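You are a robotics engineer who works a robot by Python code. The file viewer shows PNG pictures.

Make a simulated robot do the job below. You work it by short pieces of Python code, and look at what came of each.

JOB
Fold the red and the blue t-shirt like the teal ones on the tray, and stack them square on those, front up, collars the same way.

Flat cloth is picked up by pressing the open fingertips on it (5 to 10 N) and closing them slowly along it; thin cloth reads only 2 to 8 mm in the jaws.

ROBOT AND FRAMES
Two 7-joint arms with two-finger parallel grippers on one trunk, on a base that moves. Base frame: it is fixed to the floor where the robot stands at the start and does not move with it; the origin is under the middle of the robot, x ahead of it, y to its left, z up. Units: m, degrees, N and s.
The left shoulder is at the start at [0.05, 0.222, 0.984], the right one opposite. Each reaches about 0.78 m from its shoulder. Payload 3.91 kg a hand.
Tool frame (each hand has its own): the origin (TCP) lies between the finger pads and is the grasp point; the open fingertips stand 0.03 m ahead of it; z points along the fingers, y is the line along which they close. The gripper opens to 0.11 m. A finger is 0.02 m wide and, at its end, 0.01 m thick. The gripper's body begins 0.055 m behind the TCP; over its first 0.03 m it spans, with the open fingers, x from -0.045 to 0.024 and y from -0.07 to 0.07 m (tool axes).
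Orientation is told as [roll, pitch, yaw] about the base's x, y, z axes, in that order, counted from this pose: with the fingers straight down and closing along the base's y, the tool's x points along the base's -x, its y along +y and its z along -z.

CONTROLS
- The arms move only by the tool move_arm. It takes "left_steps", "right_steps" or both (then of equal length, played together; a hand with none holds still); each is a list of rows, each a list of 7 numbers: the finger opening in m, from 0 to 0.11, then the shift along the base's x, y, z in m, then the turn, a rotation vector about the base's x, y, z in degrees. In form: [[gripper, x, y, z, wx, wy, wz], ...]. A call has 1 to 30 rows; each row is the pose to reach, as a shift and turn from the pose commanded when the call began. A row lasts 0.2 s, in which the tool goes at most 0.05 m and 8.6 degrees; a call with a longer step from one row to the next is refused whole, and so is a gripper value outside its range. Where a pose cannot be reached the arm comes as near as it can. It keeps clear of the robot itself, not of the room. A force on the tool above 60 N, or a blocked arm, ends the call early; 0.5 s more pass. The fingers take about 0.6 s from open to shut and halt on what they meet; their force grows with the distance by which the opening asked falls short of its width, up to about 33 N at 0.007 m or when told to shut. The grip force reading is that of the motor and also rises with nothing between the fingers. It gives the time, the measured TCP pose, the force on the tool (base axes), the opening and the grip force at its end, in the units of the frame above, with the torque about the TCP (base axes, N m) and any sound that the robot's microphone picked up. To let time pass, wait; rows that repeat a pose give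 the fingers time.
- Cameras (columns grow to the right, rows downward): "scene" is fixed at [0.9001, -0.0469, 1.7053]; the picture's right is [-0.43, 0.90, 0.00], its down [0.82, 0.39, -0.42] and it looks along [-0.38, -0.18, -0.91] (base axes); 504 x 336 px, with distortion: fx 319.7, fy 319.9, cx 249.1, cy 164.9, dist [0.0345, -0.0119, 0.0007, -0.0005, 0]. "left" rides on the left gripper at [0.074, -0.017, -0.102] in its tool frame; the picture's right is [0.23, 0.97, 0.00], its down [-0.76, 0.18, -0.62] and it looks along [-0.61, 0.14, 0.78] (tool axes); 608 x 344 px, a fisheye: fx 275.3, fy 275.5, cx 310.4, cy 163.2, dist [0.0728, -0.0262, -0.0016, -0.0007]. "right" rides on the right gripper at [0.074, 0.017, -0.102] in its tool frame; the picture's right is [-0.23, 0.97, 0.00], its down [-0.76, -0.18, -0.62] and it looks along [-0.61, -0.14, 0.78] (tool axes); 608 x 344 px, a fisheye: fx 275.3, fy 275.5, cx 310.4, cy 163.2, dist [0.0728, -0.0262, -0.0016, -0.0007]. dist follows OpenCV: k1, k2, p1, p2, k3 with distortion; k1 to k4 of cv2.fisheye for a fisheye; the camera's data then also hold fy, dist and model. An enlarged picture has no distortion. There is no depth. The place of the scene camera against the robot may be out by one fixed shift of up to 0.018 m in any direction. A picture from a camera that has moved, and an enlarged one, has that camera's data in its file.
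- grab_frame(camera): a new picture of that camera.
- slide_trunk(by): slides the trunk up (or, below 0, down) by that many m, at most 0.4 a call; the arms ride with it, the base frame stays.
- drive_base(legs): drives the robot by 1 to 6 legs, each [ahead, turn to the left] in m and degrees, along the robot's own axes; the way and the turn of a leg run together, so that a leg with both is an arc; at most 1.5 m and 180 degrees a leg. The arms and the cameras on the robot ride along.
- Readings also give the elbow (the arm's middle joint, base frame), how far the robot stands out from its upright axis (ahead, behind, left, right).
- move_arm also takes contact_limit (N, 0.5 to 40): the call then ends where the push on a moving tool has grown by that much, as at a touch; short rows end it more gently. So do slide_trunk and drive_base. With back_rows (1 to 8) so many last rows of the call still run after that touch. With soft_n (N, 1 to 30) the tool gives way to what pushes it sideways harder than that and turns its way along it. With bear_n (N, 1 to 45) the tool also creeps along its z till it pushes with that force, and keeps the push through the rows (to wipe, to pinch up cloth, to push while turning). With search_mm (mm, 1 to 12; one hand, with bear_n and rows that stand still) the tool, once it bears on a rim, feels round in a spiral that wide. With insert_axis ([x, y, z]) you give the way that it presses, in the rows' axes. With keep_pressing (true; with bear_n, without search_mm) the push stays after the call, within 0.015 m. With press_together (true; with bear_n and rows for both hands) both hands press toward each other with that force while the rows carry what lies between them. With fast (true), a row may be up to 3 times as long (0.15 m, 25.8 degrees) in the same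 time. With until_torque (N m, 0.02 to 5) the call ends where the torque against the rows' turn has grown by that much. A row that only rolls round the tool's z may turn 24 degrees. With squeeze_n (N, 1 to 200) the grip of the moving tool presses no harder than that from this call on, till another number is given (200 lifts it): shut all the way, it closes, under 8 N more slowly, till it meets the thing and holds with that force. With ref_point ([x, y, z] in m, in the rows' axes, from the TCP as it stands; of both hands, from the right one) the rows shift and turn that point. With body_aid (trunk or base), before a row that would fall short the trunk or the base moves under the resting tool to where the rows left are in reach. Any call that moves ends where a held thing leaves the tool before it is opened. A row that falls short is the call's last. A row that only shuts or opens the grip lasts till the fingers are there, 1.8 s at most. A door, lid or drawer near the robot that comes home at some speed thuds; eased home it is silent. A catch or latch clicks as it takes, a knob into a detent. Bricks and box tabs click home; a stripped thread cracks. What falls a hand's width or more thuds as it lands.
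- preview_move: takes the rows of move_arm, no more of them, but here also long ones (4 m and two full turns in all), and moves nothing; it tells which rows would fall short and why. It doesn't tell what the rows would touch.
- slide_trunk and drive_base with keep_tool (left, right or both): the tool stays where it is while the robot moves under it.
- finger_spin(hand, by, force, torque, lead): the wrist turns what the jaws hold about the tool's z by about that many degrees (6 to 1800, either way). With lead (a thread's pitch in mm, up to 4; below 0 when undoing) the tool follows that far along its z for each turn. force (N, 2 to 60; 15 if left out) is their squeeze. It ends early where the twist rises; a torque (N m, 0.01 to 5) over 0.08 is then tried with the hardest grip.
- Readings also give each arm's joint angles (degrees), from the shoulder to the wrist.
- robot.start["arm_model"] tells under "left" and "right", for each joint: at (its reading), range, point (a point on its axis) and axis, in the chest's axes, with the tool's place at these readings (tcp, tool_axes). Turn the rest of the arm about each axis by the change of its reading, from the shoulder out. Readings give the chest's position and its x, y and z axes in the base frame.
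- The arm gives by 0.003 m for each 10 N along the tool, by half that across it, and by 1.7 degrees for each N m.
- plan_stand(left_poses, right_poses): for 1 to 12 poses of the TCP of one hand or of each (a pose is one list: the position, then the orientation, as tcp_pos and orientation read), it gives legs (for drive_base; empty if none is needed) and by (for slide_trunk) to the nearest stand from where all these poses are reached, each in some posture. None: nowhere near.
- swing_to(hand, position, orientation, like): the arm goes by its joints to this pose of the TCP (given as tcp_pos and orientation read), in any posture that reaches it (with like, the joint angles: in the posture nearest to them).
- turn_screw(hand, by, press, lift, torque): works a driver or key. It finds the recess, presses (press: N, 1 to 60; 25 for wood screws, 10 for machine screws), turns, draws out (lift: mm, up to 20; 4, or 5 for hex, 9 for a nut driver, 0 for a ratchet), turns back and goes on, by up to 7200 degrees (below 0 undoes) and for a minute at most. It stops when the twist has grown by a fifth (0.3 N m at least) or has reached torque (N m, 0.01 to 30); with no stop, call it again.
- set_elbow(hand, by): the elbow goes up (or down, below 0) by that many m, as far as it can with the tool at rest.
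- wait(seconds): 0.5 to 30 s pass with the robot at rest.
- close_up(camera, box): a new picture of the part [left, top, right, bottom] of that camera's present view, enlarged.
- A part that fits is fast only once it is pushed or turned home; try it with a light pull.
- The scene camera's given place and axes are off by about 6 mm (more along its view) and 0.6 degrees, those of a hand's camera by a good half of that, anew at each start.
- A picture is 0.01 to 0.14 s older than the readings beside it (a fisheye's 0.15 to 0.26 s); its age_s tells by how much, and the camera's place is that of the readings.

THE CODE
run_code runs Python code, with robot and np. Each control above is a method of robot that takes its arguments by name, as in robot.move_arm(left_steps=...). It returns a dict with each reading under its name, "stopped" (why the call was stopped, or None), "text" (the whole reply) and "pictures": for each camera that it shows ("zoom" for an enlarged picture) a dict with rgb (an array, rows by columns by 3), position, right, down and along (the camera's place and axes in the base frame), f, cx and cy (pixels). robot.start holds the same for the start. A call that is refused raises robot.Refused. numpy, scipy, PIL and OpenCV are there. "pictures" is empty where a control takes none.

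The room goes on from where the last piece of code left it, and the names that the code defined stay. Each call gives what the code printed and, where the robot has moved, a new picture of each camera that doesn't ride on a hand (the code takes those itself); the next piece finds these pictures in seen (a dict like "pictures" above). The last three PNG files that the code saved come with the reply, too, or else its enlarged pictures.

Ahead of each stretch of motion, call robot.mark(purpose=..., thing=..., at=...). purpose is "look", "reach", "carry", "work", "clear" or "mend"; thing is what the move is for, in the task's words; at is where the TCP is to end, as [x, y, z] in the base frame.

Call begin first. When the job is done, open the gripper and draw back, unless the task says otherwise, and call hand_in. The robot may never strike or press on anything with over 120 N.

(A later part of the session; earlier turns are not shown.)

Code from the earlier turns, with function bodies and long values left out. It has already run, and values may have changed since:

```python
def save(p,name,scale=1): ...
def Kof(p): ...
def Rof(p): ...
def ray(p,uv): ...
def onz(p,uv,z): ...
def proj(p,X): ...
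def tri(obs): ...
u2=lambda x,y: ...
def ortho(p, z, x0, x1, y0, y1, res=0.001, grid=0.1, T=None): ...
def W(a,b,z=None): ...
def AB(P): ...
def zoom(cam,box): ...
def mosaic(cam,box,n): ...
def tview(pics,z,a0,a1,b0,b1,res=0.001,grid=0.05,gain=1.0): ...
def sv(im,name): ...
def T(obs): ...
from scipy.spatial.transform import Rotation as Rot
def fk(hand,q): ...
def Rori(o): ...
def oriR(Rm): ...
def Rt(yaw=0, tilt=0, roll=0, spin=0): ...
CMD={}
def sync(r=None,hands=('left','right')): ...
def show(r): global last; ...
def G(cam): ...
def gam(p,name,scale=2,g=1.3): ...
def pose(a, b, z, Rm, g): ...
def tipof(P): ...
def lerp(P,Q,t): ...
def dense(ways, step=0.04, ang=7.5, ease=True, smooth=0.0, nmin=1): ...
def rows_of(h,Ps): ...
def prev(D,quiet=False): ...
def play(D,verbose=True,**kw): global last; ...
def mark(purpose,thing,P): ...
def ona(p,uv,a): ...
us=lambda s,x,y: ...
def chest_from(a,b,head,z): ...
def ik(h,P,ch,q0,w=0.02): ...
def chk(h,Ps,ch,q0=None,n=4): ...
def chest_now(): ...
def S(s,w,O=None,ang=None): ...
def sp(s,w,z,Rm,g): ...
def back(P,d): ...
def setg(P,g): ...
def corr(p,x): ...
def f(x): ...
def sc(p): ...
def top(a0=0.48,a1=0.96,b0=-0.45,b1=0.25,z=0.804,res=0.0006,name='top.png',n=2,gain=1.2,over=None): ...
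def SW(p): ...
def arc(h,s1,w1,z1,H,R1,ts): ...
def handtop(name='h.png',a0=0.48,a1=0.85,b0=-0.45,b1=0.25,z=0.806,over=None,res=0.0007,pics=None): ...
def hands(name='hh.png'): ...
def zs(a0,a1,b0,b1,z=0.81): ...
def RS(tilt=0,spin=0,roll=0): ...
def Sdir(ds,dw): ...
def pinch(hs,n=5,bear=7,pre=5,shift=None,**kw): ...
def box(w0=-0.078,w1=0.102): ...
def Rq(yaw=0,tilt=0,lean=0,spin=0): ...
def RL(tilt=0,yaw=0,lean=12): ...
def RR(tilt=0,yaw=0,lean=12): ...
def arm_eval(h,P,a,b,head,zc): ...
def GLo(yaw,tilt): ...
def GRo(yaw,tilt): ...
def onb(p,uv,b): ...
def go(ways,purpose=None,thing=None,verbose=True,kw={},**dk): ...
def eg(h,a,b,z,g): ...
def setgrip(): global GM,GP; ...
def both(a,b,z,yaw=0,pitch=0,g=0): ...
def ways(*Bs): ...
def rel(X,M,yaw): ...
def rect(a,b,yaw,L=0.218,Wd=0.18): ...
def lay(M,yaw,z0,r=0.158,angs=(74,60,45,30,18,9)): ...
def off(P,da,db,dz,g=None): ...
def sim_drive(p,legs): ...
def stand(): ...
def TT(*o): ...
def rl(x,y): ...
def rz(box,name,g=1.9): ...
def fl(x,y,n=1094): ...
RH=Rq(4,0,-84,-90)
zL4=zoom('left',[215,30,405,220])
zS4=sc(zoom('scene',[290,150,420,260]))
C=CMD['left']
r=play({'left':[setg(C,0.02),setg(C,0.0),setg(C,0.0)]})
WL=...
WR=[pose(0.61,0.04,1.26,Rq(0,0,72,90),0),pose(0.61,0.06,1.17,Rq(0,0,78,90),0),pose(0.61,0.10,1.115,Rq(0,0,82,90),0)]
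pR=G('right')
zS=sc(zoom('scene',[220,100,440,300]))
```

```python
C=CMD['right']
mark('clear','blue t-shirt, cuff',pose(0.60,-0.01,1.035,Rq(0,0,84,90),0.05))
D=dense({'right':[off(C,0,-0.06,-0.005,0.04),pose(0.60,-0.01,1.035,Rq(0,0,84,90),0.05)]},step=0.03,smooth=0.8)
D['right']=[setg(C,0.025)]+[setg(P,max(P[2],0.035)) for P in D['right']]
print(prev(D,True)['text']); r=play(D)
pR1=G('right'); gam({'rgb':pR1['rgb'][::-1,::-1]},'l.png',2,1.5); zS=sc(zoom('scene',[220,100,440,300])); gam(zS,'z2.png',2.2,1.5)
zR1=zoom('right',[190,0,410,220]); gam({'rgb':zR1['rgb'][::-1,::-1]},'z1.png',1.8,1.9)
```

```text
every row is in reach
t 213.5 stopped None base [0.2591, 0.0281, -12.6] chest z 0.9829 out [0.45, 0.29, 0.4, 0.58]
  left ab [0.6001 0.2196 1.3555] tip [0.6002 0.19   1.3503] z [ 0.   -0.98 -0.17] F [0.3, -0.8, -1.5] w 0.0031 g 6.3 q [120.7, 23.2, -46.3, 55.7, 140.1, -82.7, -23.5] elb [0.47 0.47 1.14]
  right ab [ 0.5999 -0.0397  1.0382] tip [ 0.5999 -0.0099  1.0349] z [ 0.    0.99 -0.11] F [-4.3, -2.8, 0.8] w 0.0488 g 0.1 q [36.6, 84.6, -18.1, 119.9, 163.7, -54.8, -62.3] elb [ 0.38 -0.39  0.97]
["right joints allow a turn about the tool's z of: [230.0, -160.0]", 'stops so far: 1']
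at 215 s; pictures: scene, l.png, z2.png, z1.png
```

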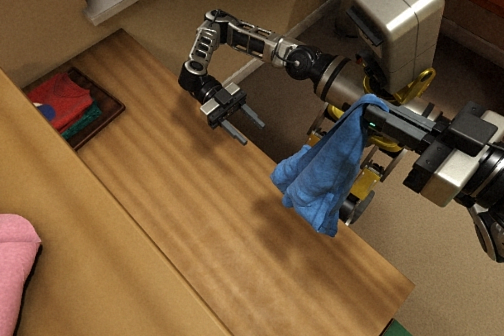

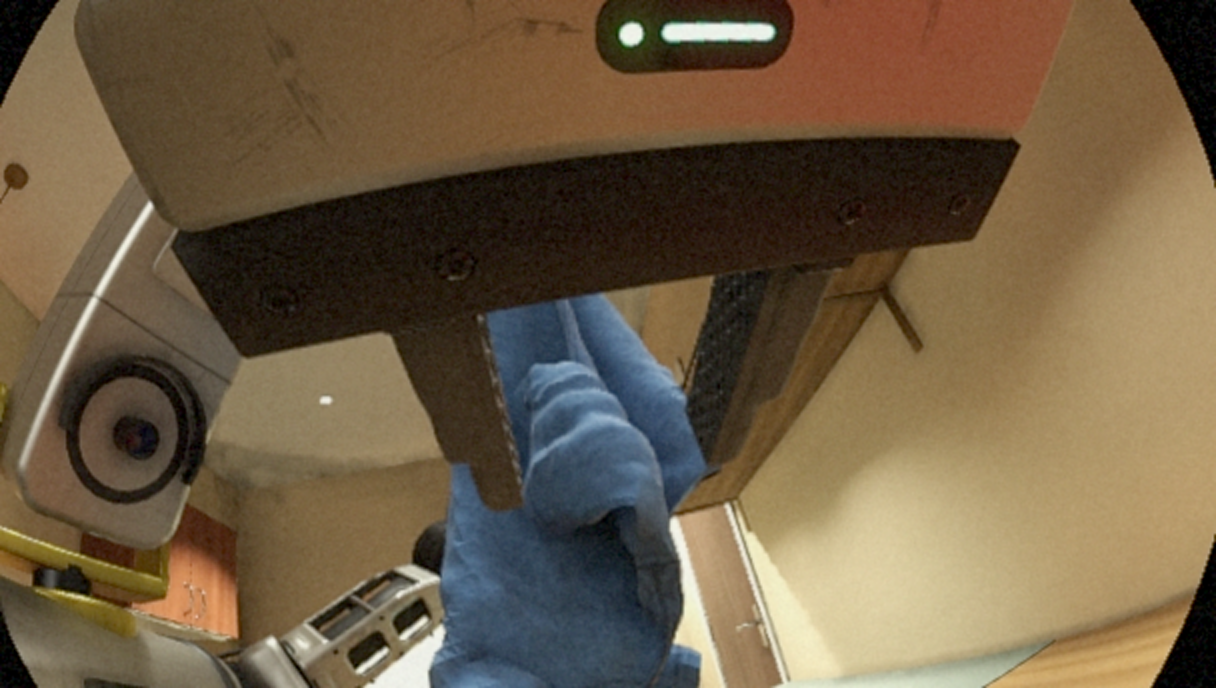

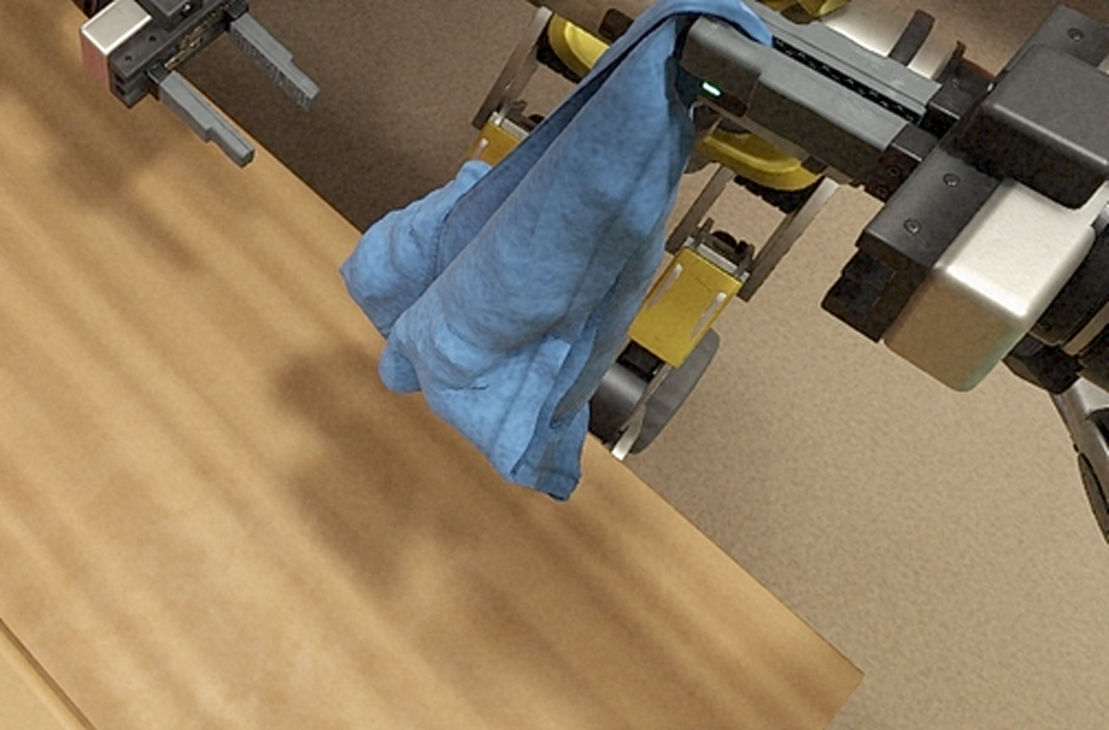

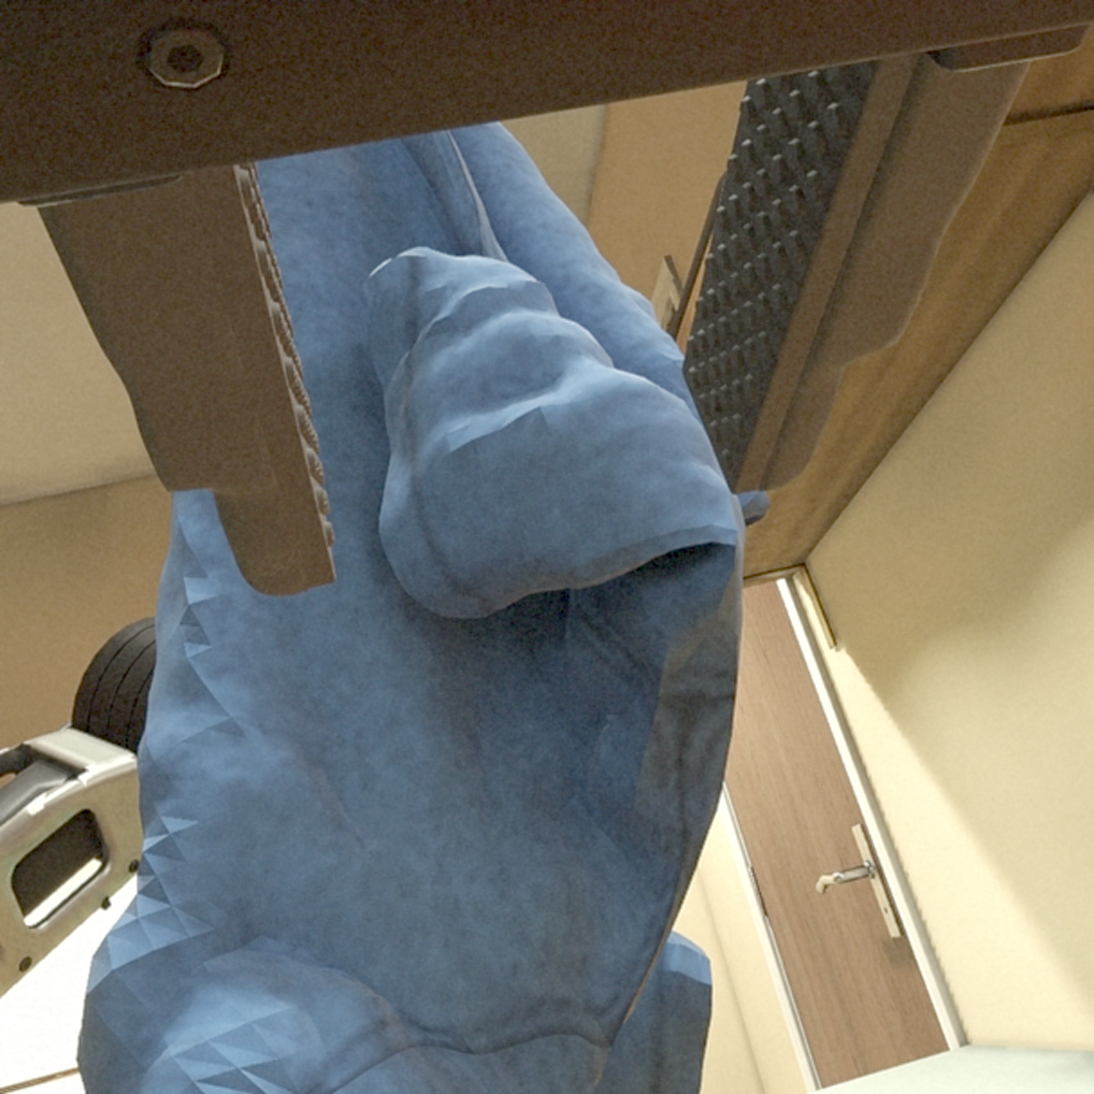

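```python
zS5=sc(zoom('scene',[255,130,335,210])); gam(zS5,'z2.png',2.2,1.5)
for n,u in {'T':(455,615),'T2':(382,535),'J':(738,545),'U':(410,250),'mid':(570,590)}.items():
    print(n,[(tuple(float(v) for v in onb(zR1,us(1.8,*fl(*u)),b)),tuple(int(v) for v in proj(zS5,W(*onb(zR1,us(1.8,*fl(*u)),b)))[0]*2.2)) for b in (0.07,0.10,0.13,0.16)])
```

```text
T [((0.596, 0.07, 1.036), (423, 258)), ((0.598, 0.1, 1.044), (510, 327)), ((0.6, 0.13, 1.052), (601, 400)), ((0.602, 0.16, 1.061), (697, 474))]
T2 [((0.586, 0.07, 1.054), (457, 202)), ((0.586, 0.1, 1.065), (553, 260)), ((0.587, 0.13, 1.076), (652, 325)), ((0.587, 0.16, 1.086), (758, 392))]
J [((0.653, 0.07, 1.037), (267, 405)), ((0.662, 0.1, 1.046), (332, 497)), ((0.672, 0.13, 1.054), (398, 599)), ((0.682, 0.16, 1.063), (468, 705))]
U [((0.604, 0.07, 1.118), (430, 128)), ((0.607, 0.1, 1.137), (530, 182)), ((0.61, 0.13, 1.157), (640, 240)), ((0.612, 0.16, 1.176), (763, 301))]
mid [((0.619, 0.07, 1.036), (361, 317)), ((0.624, 0.1, 1.044), (439, 396)), ((0.628, 0.13, 1.052), (523, 477)), ((0.633, 0.16, 1.061), (610, 563))]
at 215 s; pictures: z2.png
```

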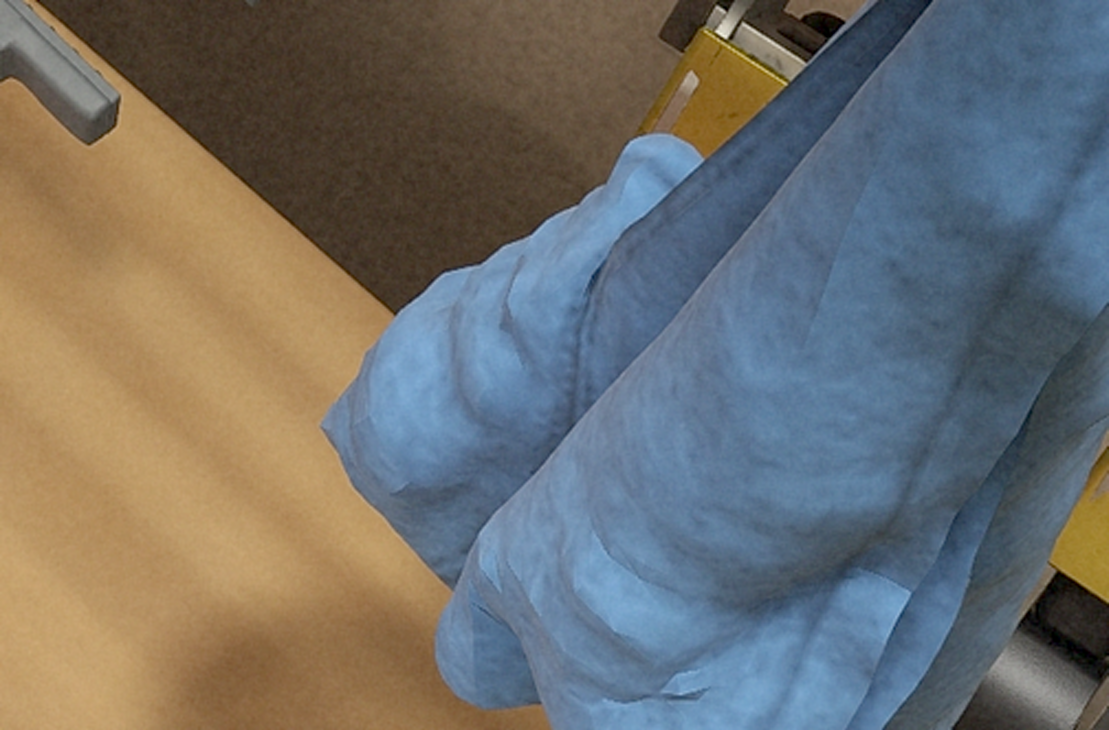

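```python
WL=[pose(0.68,0.16,1.36,Rq(62,0,-80,-90),0)]
WR=[pose(0.648,0.048,1.055,Rq(-48,0,86,90),0.04)]
ch=chest_now(); chk('left',[CMD['left']]+WL,ch); chk('right',[CMD['right']]+WR,ch)
go({'left':WL,'right':WR},'reach','blue t-shirt, top corner of the sleeve',ang=5.5)
pR2=G('right'); gam({'rgb':pR2['rgb'][::-1,::-1]},'l.png',2,1.5); zS=sc(zoom('scene',[220,120,400,320])); gam(zS,'z2.png',2.2,1.5)
zR2=zoom('right',[190,0,410,220]); gam({'rgb':zR2['rgb'][::-1,::-1]},'z1.png',1.8,1.9)
```

```text
left [0.6  0.19 1.35] err 0.0mm 0.0deg [121.  23. -46.  56. 140. -83. -24.] elb [0.47 0.47 1.14] wr [0.6  0.41 1.39]
  left [0.68 0.16 1.36] err 0.0mm 0.0deg [143.  24. -75.  77.  91. -63.  37.] elb [0.41 0.46 1.21] wr [0.49 0.26 1.4 ]
  right [ 0.6   -0.01   1.035] err 0.0mm 0.0deg [ 30.  82. -10. 120. 161. -56. -60.] elb [ 0.38 -0.39  0.96] wr [ 0.6  -0.23  1.06]
  right [0.648 0.048 1.055] err 11.8mm 8.8deg [-18. 107.  43. 141.  61. -22.  61.] elb [ 0.39 -0.37  1.08] wr [ 0.51 -0.11  1.09]
NOT RUN: right hand would fall short: row 10, 11, 12, 13 (row 10: joint 4 at its end (1 is at the shoulder); short by 0.003 m and 2.0 degrees; the last pose is in reach with the trunk moved by -0.05 m; with body_aid the robot looks for a place from which the rows are in reach)
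Traceback (most recent call last):
  File "code94", line 4, in <module>
    go({'left':WL,'right':WR},'reach','blue t-shirt, top corner of the sleeve',ang=5.5)
    ~~^^^^^^^^^^^^^^^^^^^^^^^^^^^^^^^^^^^^^^^^^^^^^^^^^^^^^^^^^^^^^^^^^^^^^^^^^^^^^^^^^
  File "code55", line 7, in go
    print('NOT RUN:',p['text']); raise SystemExit
                                 ^^^^^^^^^^^^^^^^
SystemExit
at 215 s; pictures: scene
```

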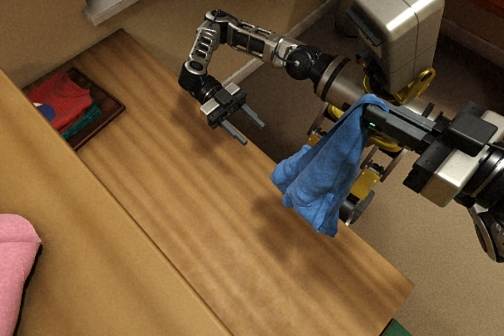

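```python
WL=[pose(0.735,0.18,1.35,Rq(70,0,-80,-90),0)]
WR=[pose(0.716,0.072,1.048,Rq(-40,0,82,90),0.04)]
ch=chest_now(); chk('left',[CMD['left']]+WL,ch); chk('right',[CMD['right']]+WR,ch)
go({'left':WL,'right':WR},'reach','blue t-shirt, top corner of the sleeve',ang=5.5)
pR2=G('right'); gam({'rgb':pR2['rgb'][::-1,::-1]},'l.png',2,1.5); zS=sc(zoom('scene',[200,150,380,335])); gam(zS,'z2.png',2.2,1.5)
zR2=zoom('right',[190,0,410,220]); gam({'rgb':zR2['rgb'][::-1,::-1]},'z1.png',1.8,1.9)
```

```text
left [0.6  0.19 1.35] err 0.0mm 0.0deg [121.  23. -46.  56. 140. -83. -24.] elb [0.47 0.47 1.14] wr [0.6  0.41 1.39]
  left [0.735 0.18  1.35 ] err 0.0mm 0.0deg [141.  21. -79.  72.  84. -62.  39.] elb [0.42 0.45 1.21] wr [0.53 0.25 1.39]
  right [ 0.6   -0.01   1.035] err 0.0mm 0.0deg [ 30.  82. -10. 120. 161. -56. -60.] elb [ 0.38 -0.39  0.96] wr [ 0.6  -0.23  1.06]
  right [0.716 0.072 1.048] err 0.0mm 0.0deg [ 63.  57. -36. 130.  64. -47.  29.] elb [ 0.5  -0.32  0.92] wr [ 0.58 -0.09  1.08]
t 217.8 stopped None base [0.2591, 0.0281, -12.6] chest z 0.9825 out [0.51, 0.29, 0.38, 0.55]
  left ab [0.707  0.1906 1.3558] tip [0.7348 0.1805 1.3505] z [ 0.93 -0.34 -0.18] F [-0.8, -0.5, -2.8] w 0.0031 g 5.8 q [143.1, 21.0, -83.3, 71.3, 87.0, -60.1, 39.2] elb [0.41 0.45 1.21]
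  right ab [0.6969 0.0495 1.0526] tip [0.716  0.0722 1.0485] z [ 0.64  0.76 -0.14] F [-2.5, -3.0, -1.5] w 0.0398 g 0.0 q [73.9, 62.8, -49.1, 129.9, 63.1, -40.3, 35.1] elb [ 0.49 -0.34  0.95]
["left joints allow a turn about the tool's z of: [210.0, -130.0]", "right joints allow a turn about the tool's z of: [190.0, -300.0]", 'stops so far: 1']
at 219 s; pictures: scene, l.png, z2.png, z1.png
```

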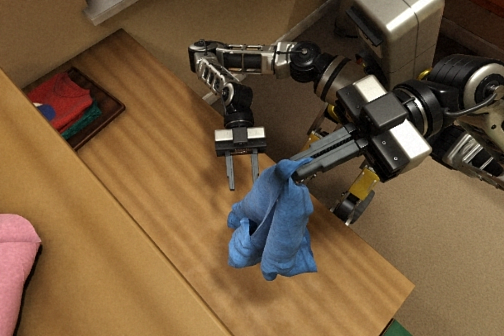

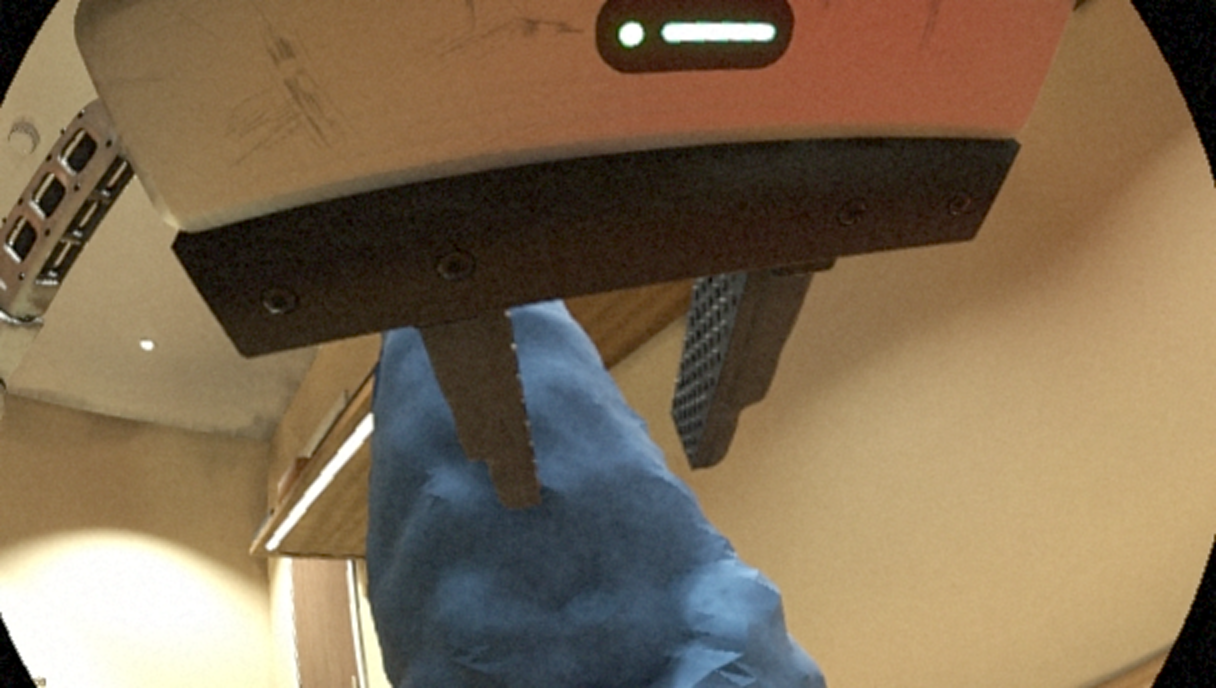

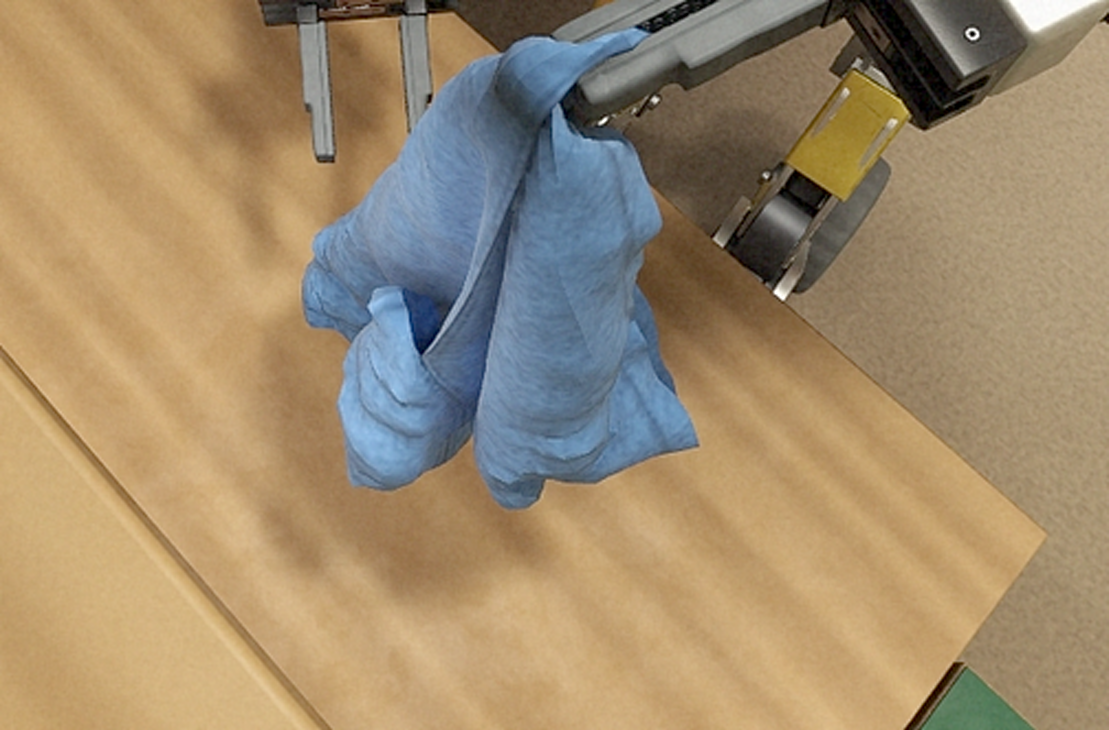

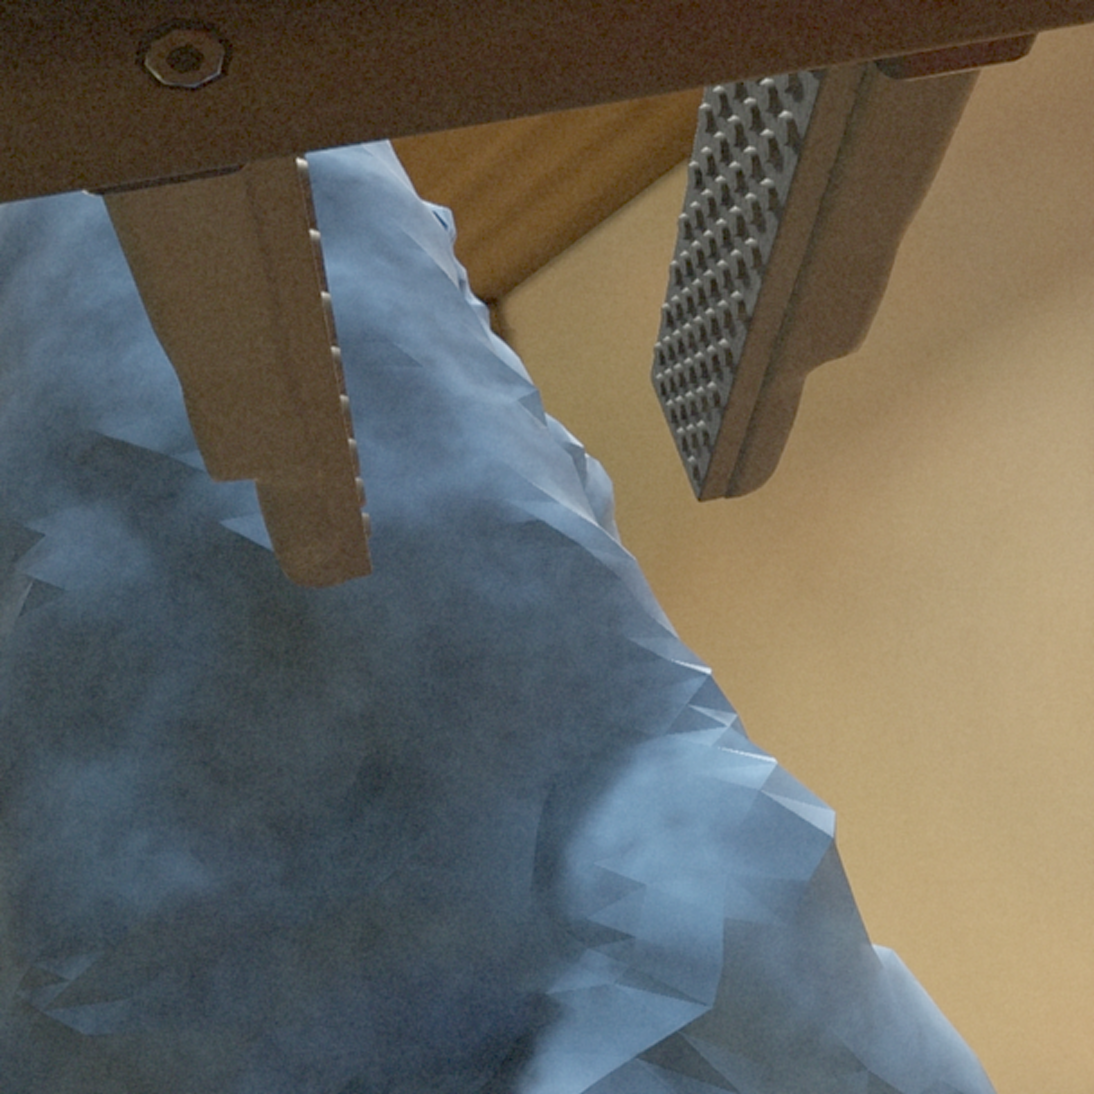

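```python
pR2=G('right'); gam({'rgb':pR2['rgb'][::-1,::-1]},'l.png',2,1.5); zS=sc(zoom('scene',[215,165,325,290])); gam(zS,'z2.png',2.4,1.6)
pL=G('left'); gam({'rgb':pL['rgb'][::-1,::-1]},'z1.png',2,1.5)
```

```text
at 222 s; pictures: l.png, z2.png, z1.png
```

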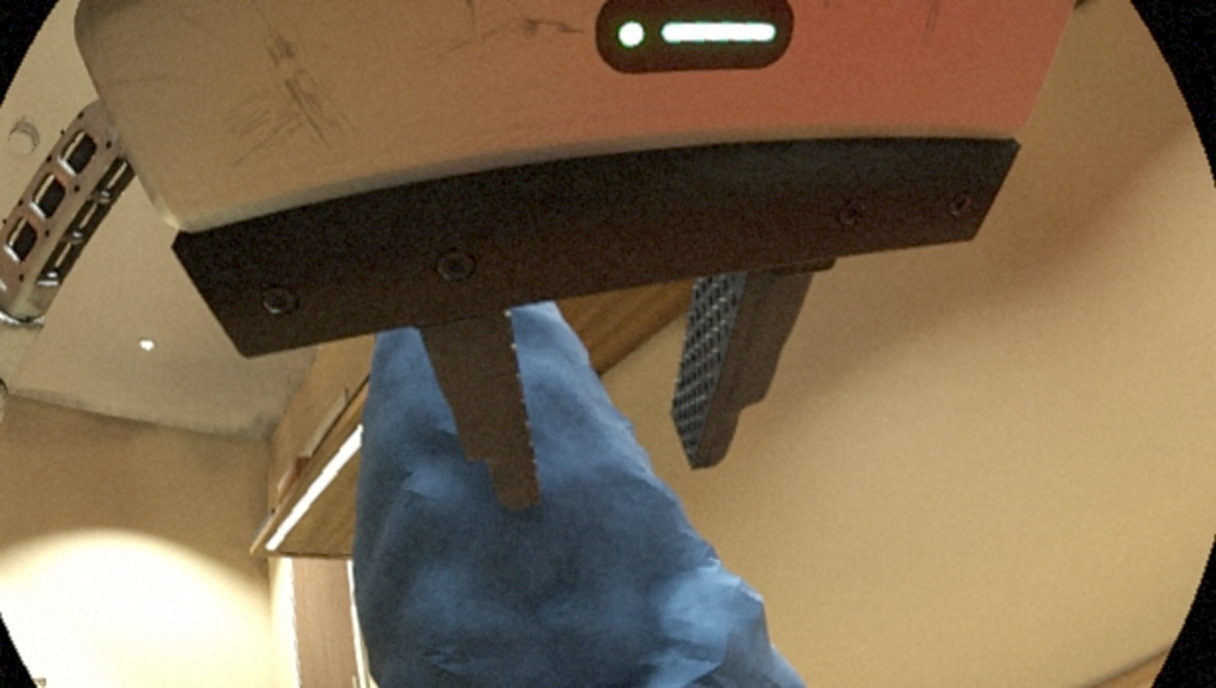

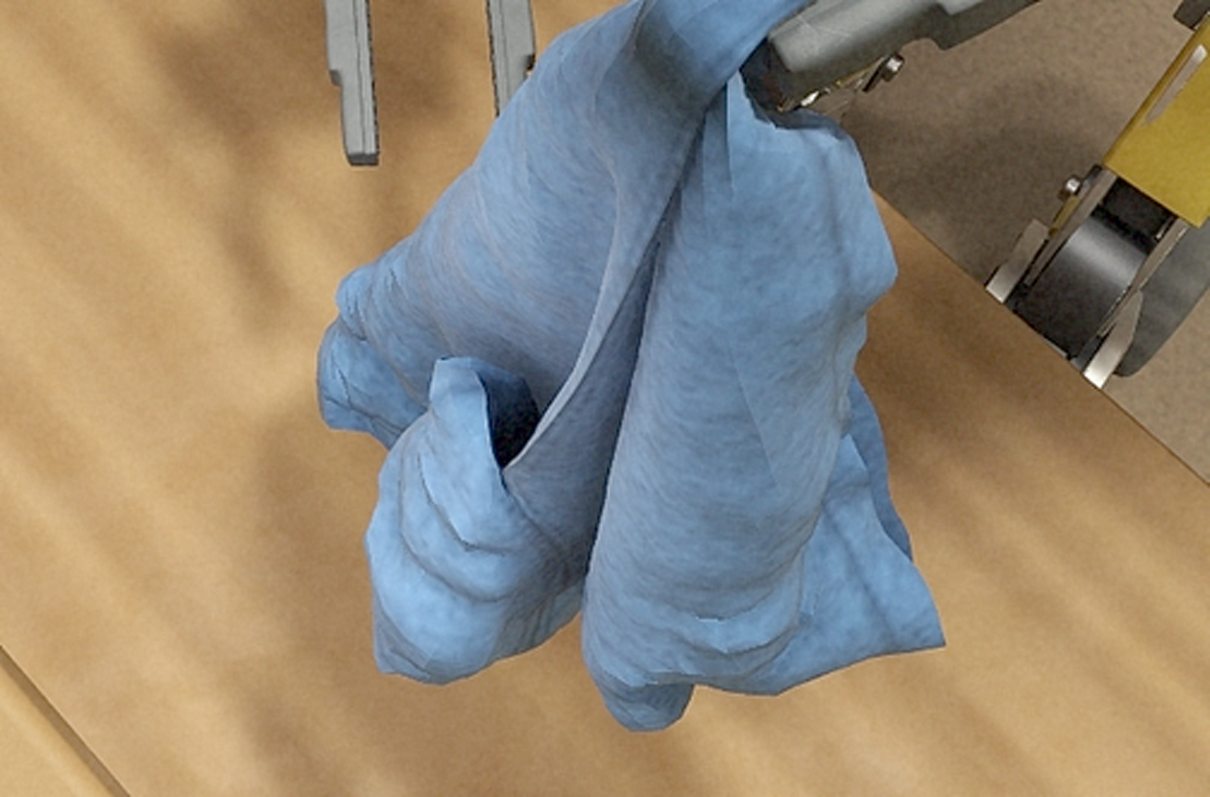

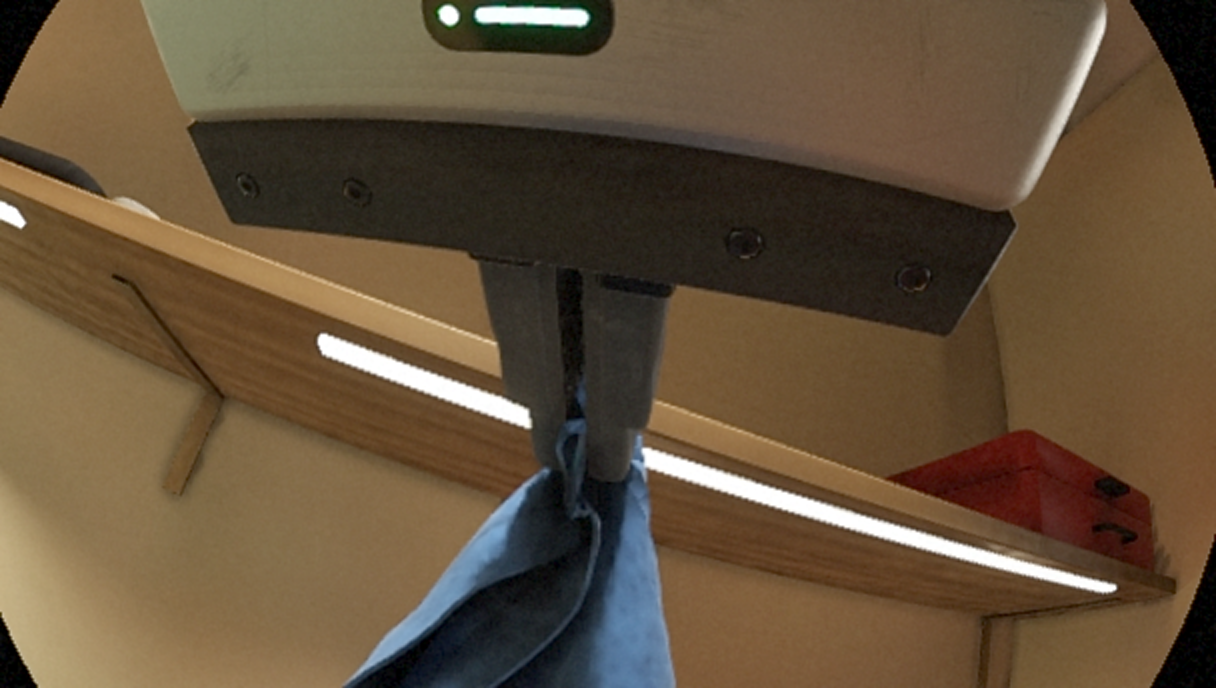

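```python
WL=[pose(0.605,0.19,1.35,Rq(-5,0,-80,-90),0)]
WR=[pose(0.65,0.0,1.0,Rq(-5,0,82,90),0.04)]
ch=chest_now(); chk('left',[CMD['left']]+WL,ch); chk('right',[CMD['right']]+WR,ch)
go({'left':WL,'right':WR},'reach','blue t-shirt, shoulder',ang=5.5)
import time; time.sleep(2.0)
pR3=G('right'); gam({'rgb':pR3['rgb'][::-1,::-1]},'l.png',2,1.5); zS=sc(zoom('scene',[240,110,370,250])); gam(zS,'z2.png',2.2,1.5)
zR3=zoom('right',[190,0,410,220]); gam({'rgb':zR3['rgb'][::-1,::-1]},'z1.png',1.8,1.9)
```

```text
left [0.735 0.18  1.35 ] err 0.0mm 0.0deg [143.  21. -83.  71.  87. -60.  39.] elb [0.41 0.45 1.21] wr [0.53 0.25 1.39]
  left [0.605 0.19  1.35 ] err 0.0mm 0.0deg [120.  18. -43.  47. 140. -89. -28.] elb [0.48 0.45 1.14] wr [0.62 0.41 1.39]
  right [0.716 0.072 1.048] err 0.0mm 0.0deg [ 74.  63. -49. 130.  64. -40.  35.] elb [ 0.48 -0.34  0.95] wr [ 0.58 -0.09  1.08]
  right [0.65 0.   1.  ] err 0.0mm 0.0deg [ 34.  70. -14. 115. 142. -56. -50.] elb [ 0.42 -0.37  0.9 ] wr [ 0.63 -0.22  1.03]
t 225.8 stopped None base [0.2591, 0.0281, -12.6] chest z 0.9827 out [0.48, 0.29, 0.38, 0.58]
  left ab [0.6068 0.2198 1.3551] tip [0.6042 0.1904 1.3499] z [-0.09 -0.98 -0.17] F [-1.2, 0.1, -3.1] w 0.0031 g 5.7 q [120.7, 19.0, -44.0, 47.6, 141.3, -88.9, -27.9] elb [0.48 0.45 1.14]
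  right ab [ 0.6474 -0.0292  1.0043] tip [6.5010e-01 4.0000e-04 1.0002e+00] z [ 0.09  0.99 -0.14] F [-4.0, -2.4, -2.3] w 0.0398 g 0.1 q [46.2, 77.4, -31.4, 115.5, 152.4, -51.0, -59.6] elb [ 0.41 -0.38  0.94]
["left joints allow a turn about the tool's z of: [150.0, -200.0]", "right joints allow a turn about the tool's z of: [240.0, -140.0]", 'stops so far: 1']
at 229 s; pictures: scene, l.png, z2.png, z1.png
```

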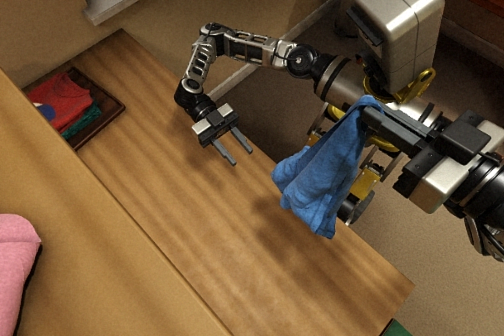

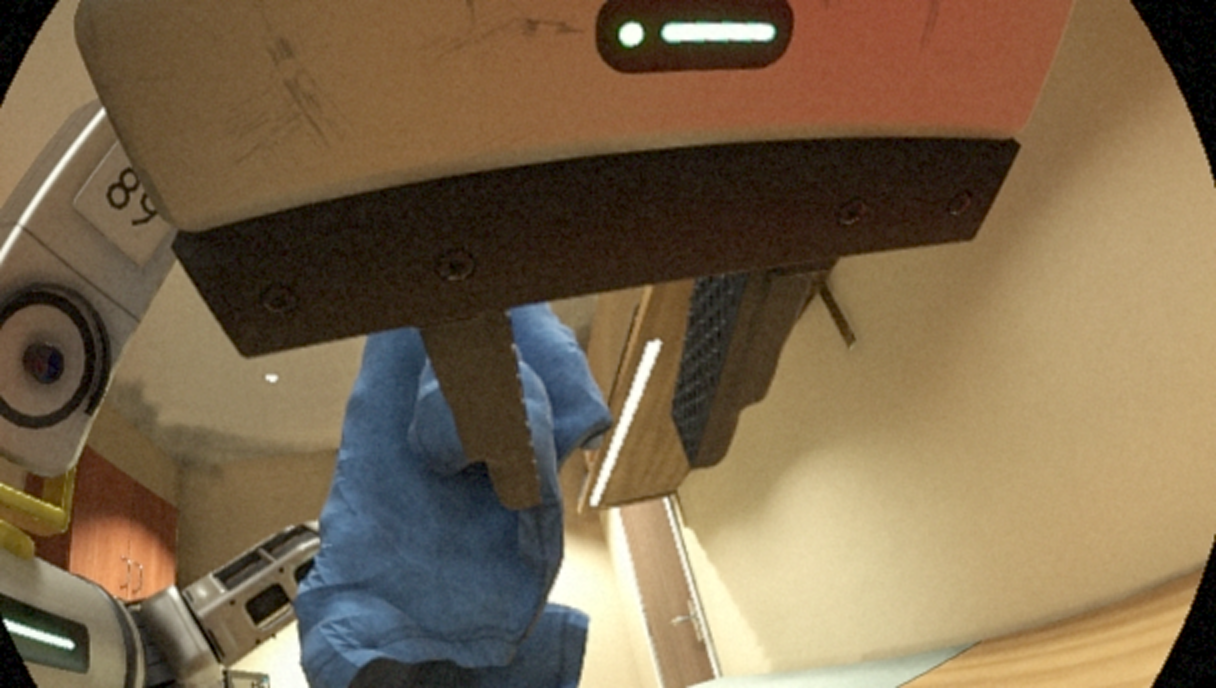

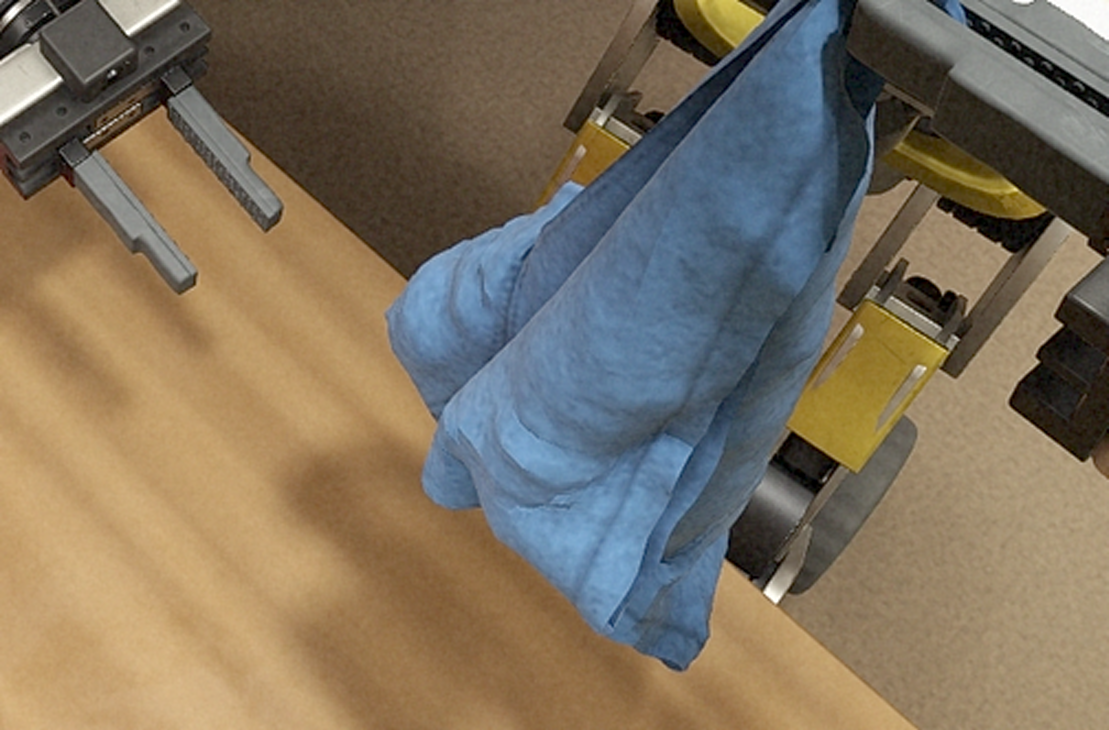

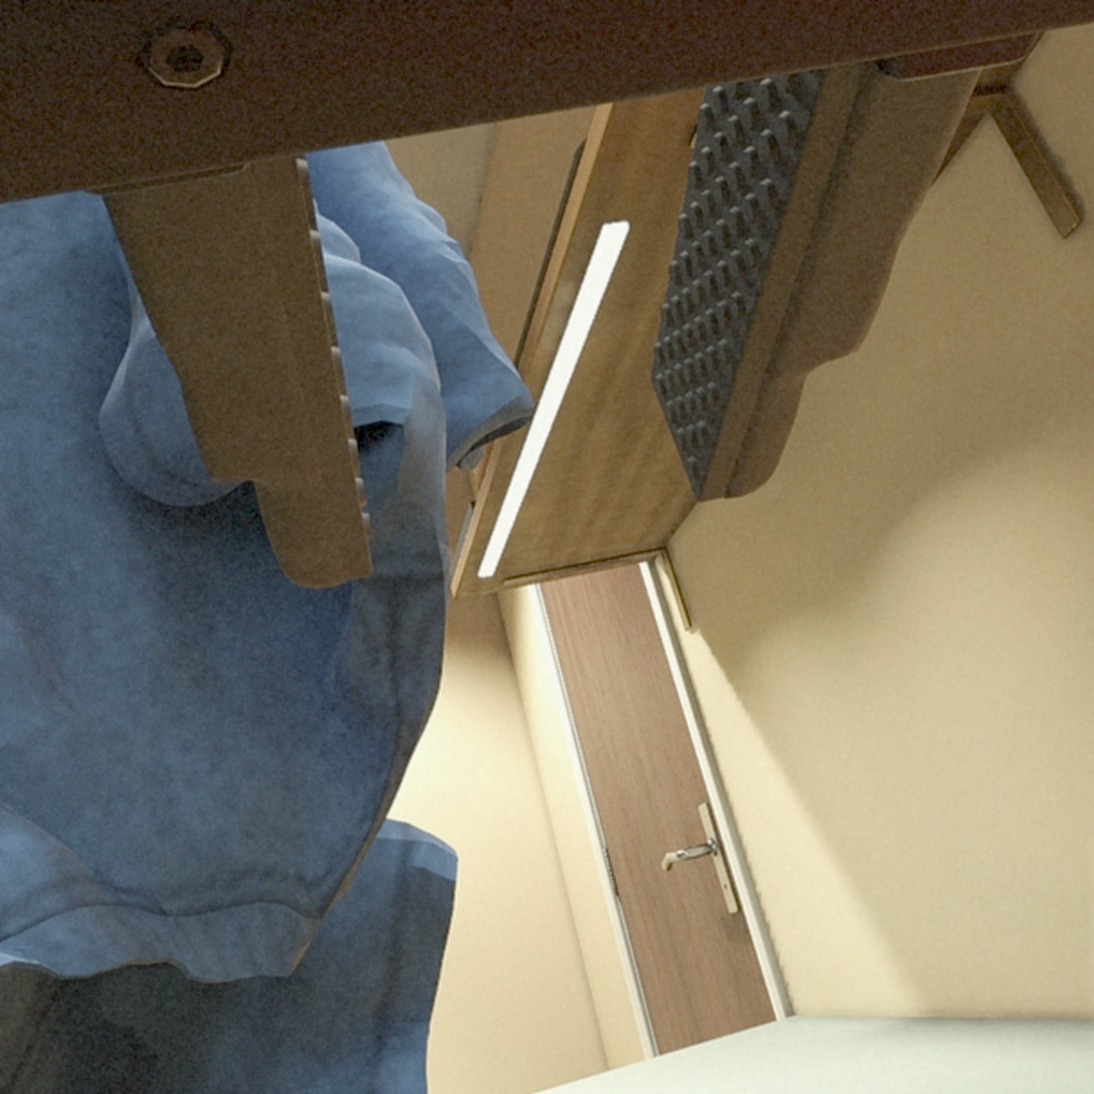

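```python
def moved(p,c0,c1,dyaw):
    Rz=Rot.from_euler('z',dyaw,degrees=True).as_matrix(); q=dict(p)
    q['position']=Rz@(np.array(p['position'])-W(*c0))+W(*c1)
    for k in ('right','down','along'): q[k]=Rz@np.array(p[k])
    return q
zR1m=moved(zR1,(0.6002,0.19,1.3503),(0.6042,0.1904,1.3499),-5)
for n,u1,u3 in [('J',(738,545),(405,422)),('arm',(722,690),(415,580)),('collar',(610,1050),(322,915)),('T',(455,615),(190,505))]:
    print(n,TT((zR1m,1.8,fl(*u1)),(zR3,1.8,fl(*u3))))
print(TT((zR3,1.8,fl(405,422)),(zS,2.2,(387,318))))
for u in [(415,580),(410,680),(375,800),(350,600),(445,570)]: print(u,[tuple(float(v) for v in onb(zR3,us(1.8,*fl(*u)),b)) for b in (0.09,0.105,0.12)])
```

```text
J (array([0.652, 0.082, 1.04 ]), [0.0007, 0.0007])
arm (array([0.653, 0.122, 1.02 ]), [0.0012, 0.0012])
collar (array([0.622, 0.184, 0.96 ]), [0.0017, 0.0017])
T (array([0.604, 0.161, 1.061]), [0.0001, 0.0001])
(array([0.643, 0.081, 1.042]), [0.0089, 0.0089])
(415, 580) [(0.649, 0.09, 1.01), (0.651, 0.105, 1.014), (0.652, 0.12, 1.018)]
(410, 680) [(0.644, 0.09, 0.991), (0.646, 0.105, 0.994), (0.647, 0.12, 0.997)]
(375, 800) [(0.634, 0.09, 0.972), (0.635, 0.105, 0.974), (0.636, 0.12, 0.976)]
(350, 600) [(0.636, 0.09, 1.008), (0.637, 0.105, 1.012), (0.638, 0.12, 1.017)]
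(445, 570) [(0.655, 0.09, 1.011), (0.657, 0.105, 1.015), (0.66, 0.12, 1.019)]
at 229 s; pictures: none, as the robot has not moved
```

```python
RT_=Rq(0,0,124,90)
Pp=pose(0.603,0.082,1.072,RT_,0.034)
c,Rc=chest_now(); chk('right',[off(CMD['right'],0,0,0.07),Pp,pose(0.603,0.15,1.135,RT_,0.034)],(c+[0,0,0.07],Rc))
mark('reach','blue t-shirt, top corner of the sleeve',Pp)
r=robot.slide_trunk(by=0.07); show(r); sync(r)
go({'right':[Pp]},'reach','blue t-shirt, top corner of the sleeve',ang=7)
time.sleep(1.5)
pR4=G('right'); gam({'rgb':pR4['rgb'][::-1,::-1]},'l.png',2,1.5); zS=sc(zoom('scene',[240,100,370,240])); gam(zS,'z2.png',2.2,1.5)
zR4=zoom('right',[200,10,400,210]); gam({'rgb':zR4['rgb'][::-1,::-1]},'z1.png',1.8,2.0)
```

```text
right [0.65 0.   1.07] err 0.0mm 0.0deg [ 46.  78. -31. 115. 152. -51. -60.] elb [ 0.41 -0.38  1.01] wr [ 0.63 -0.22  1.1 ]
  right [0.603 0.082 1.072] err 0.0mm 0.0deg [ 14.  40. -18. 124. 161. -39. -89.] elb [ 0.41 -0.28  0.83] wr [ 0.6  -0.1   0.95]
  right [0.603 0.15  1.135] err 0.0mm 0.0deg [ 35.  36. -33. 125. 156. -21. -82.] elb [ 0.48 -0.24  0.86] wr [ 0.6  -0.03  1.01]
t 230.2 stopped None base [0.2591, 0.0281, -12.6] chest z 1.0521 out [0.48, 0.29, 0.38, 0.58]
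  left ab [0.6081 0.2196 1.4244] tip [0.6055 0.1902 1.4192] z [-0.08 -0.98 -0.17] F [-0.1, -1.3, -1.6] w 0.0031 g 5.7 q [120.7, 18.9, -44.0, 47.4, 141.1, -88.9, -28.0] elb [0.48 0.45 1.21]
  right ab [ 0.6473 -0.0297  1.0733] tip [ 6.5000e-01 -1.0000e-04  1.0692e+00] z [ 0.09  0.99 -0.14] F [-4.1, -3.3, -0.5] w 0.0398 g 0.0 q [46.3, 77.6, -31.5, 115.6, 152.6, -51.0, -59.7] elb [ 0.41 -0.38  1.01]
t 232.5 stopped None base [0.2591, 0.0281, -12.6] chest z 1.0529 out [0.48, 0.29, 0.38, 0.44]
  left ab [0.6075 0.2194 1.425 ] tip [0.6049 0.19   1.4197] z [-0.09 -0.98 -0.18] F [-0.6, -0.5, -2.4] w 0.0031 g 5.9 q [120.7, 18.9, -44.0, 47.5, 141.1, -88.9, -28.0] elb [0.48 0.45 1.21]
  right ab [0.6029 0.0576 1.0569] tip [0.6028 0.0825 1.0736] z [-0.    0.83  0.56] F [-4.8, -2.5, -0.5] w 0.0339 g 0.1 q [11.7, 29.8, -10.3, 123.4, 144.2, -44.3, -73.9] elb [ 0.4  -0.24  0.8 ]
["right joints allow a turn about the tool's z of: [260.0, -120.0]", 'stops so far: 1']
at 233 s; pictures: scene, l.png, z2.png, z1.png
```

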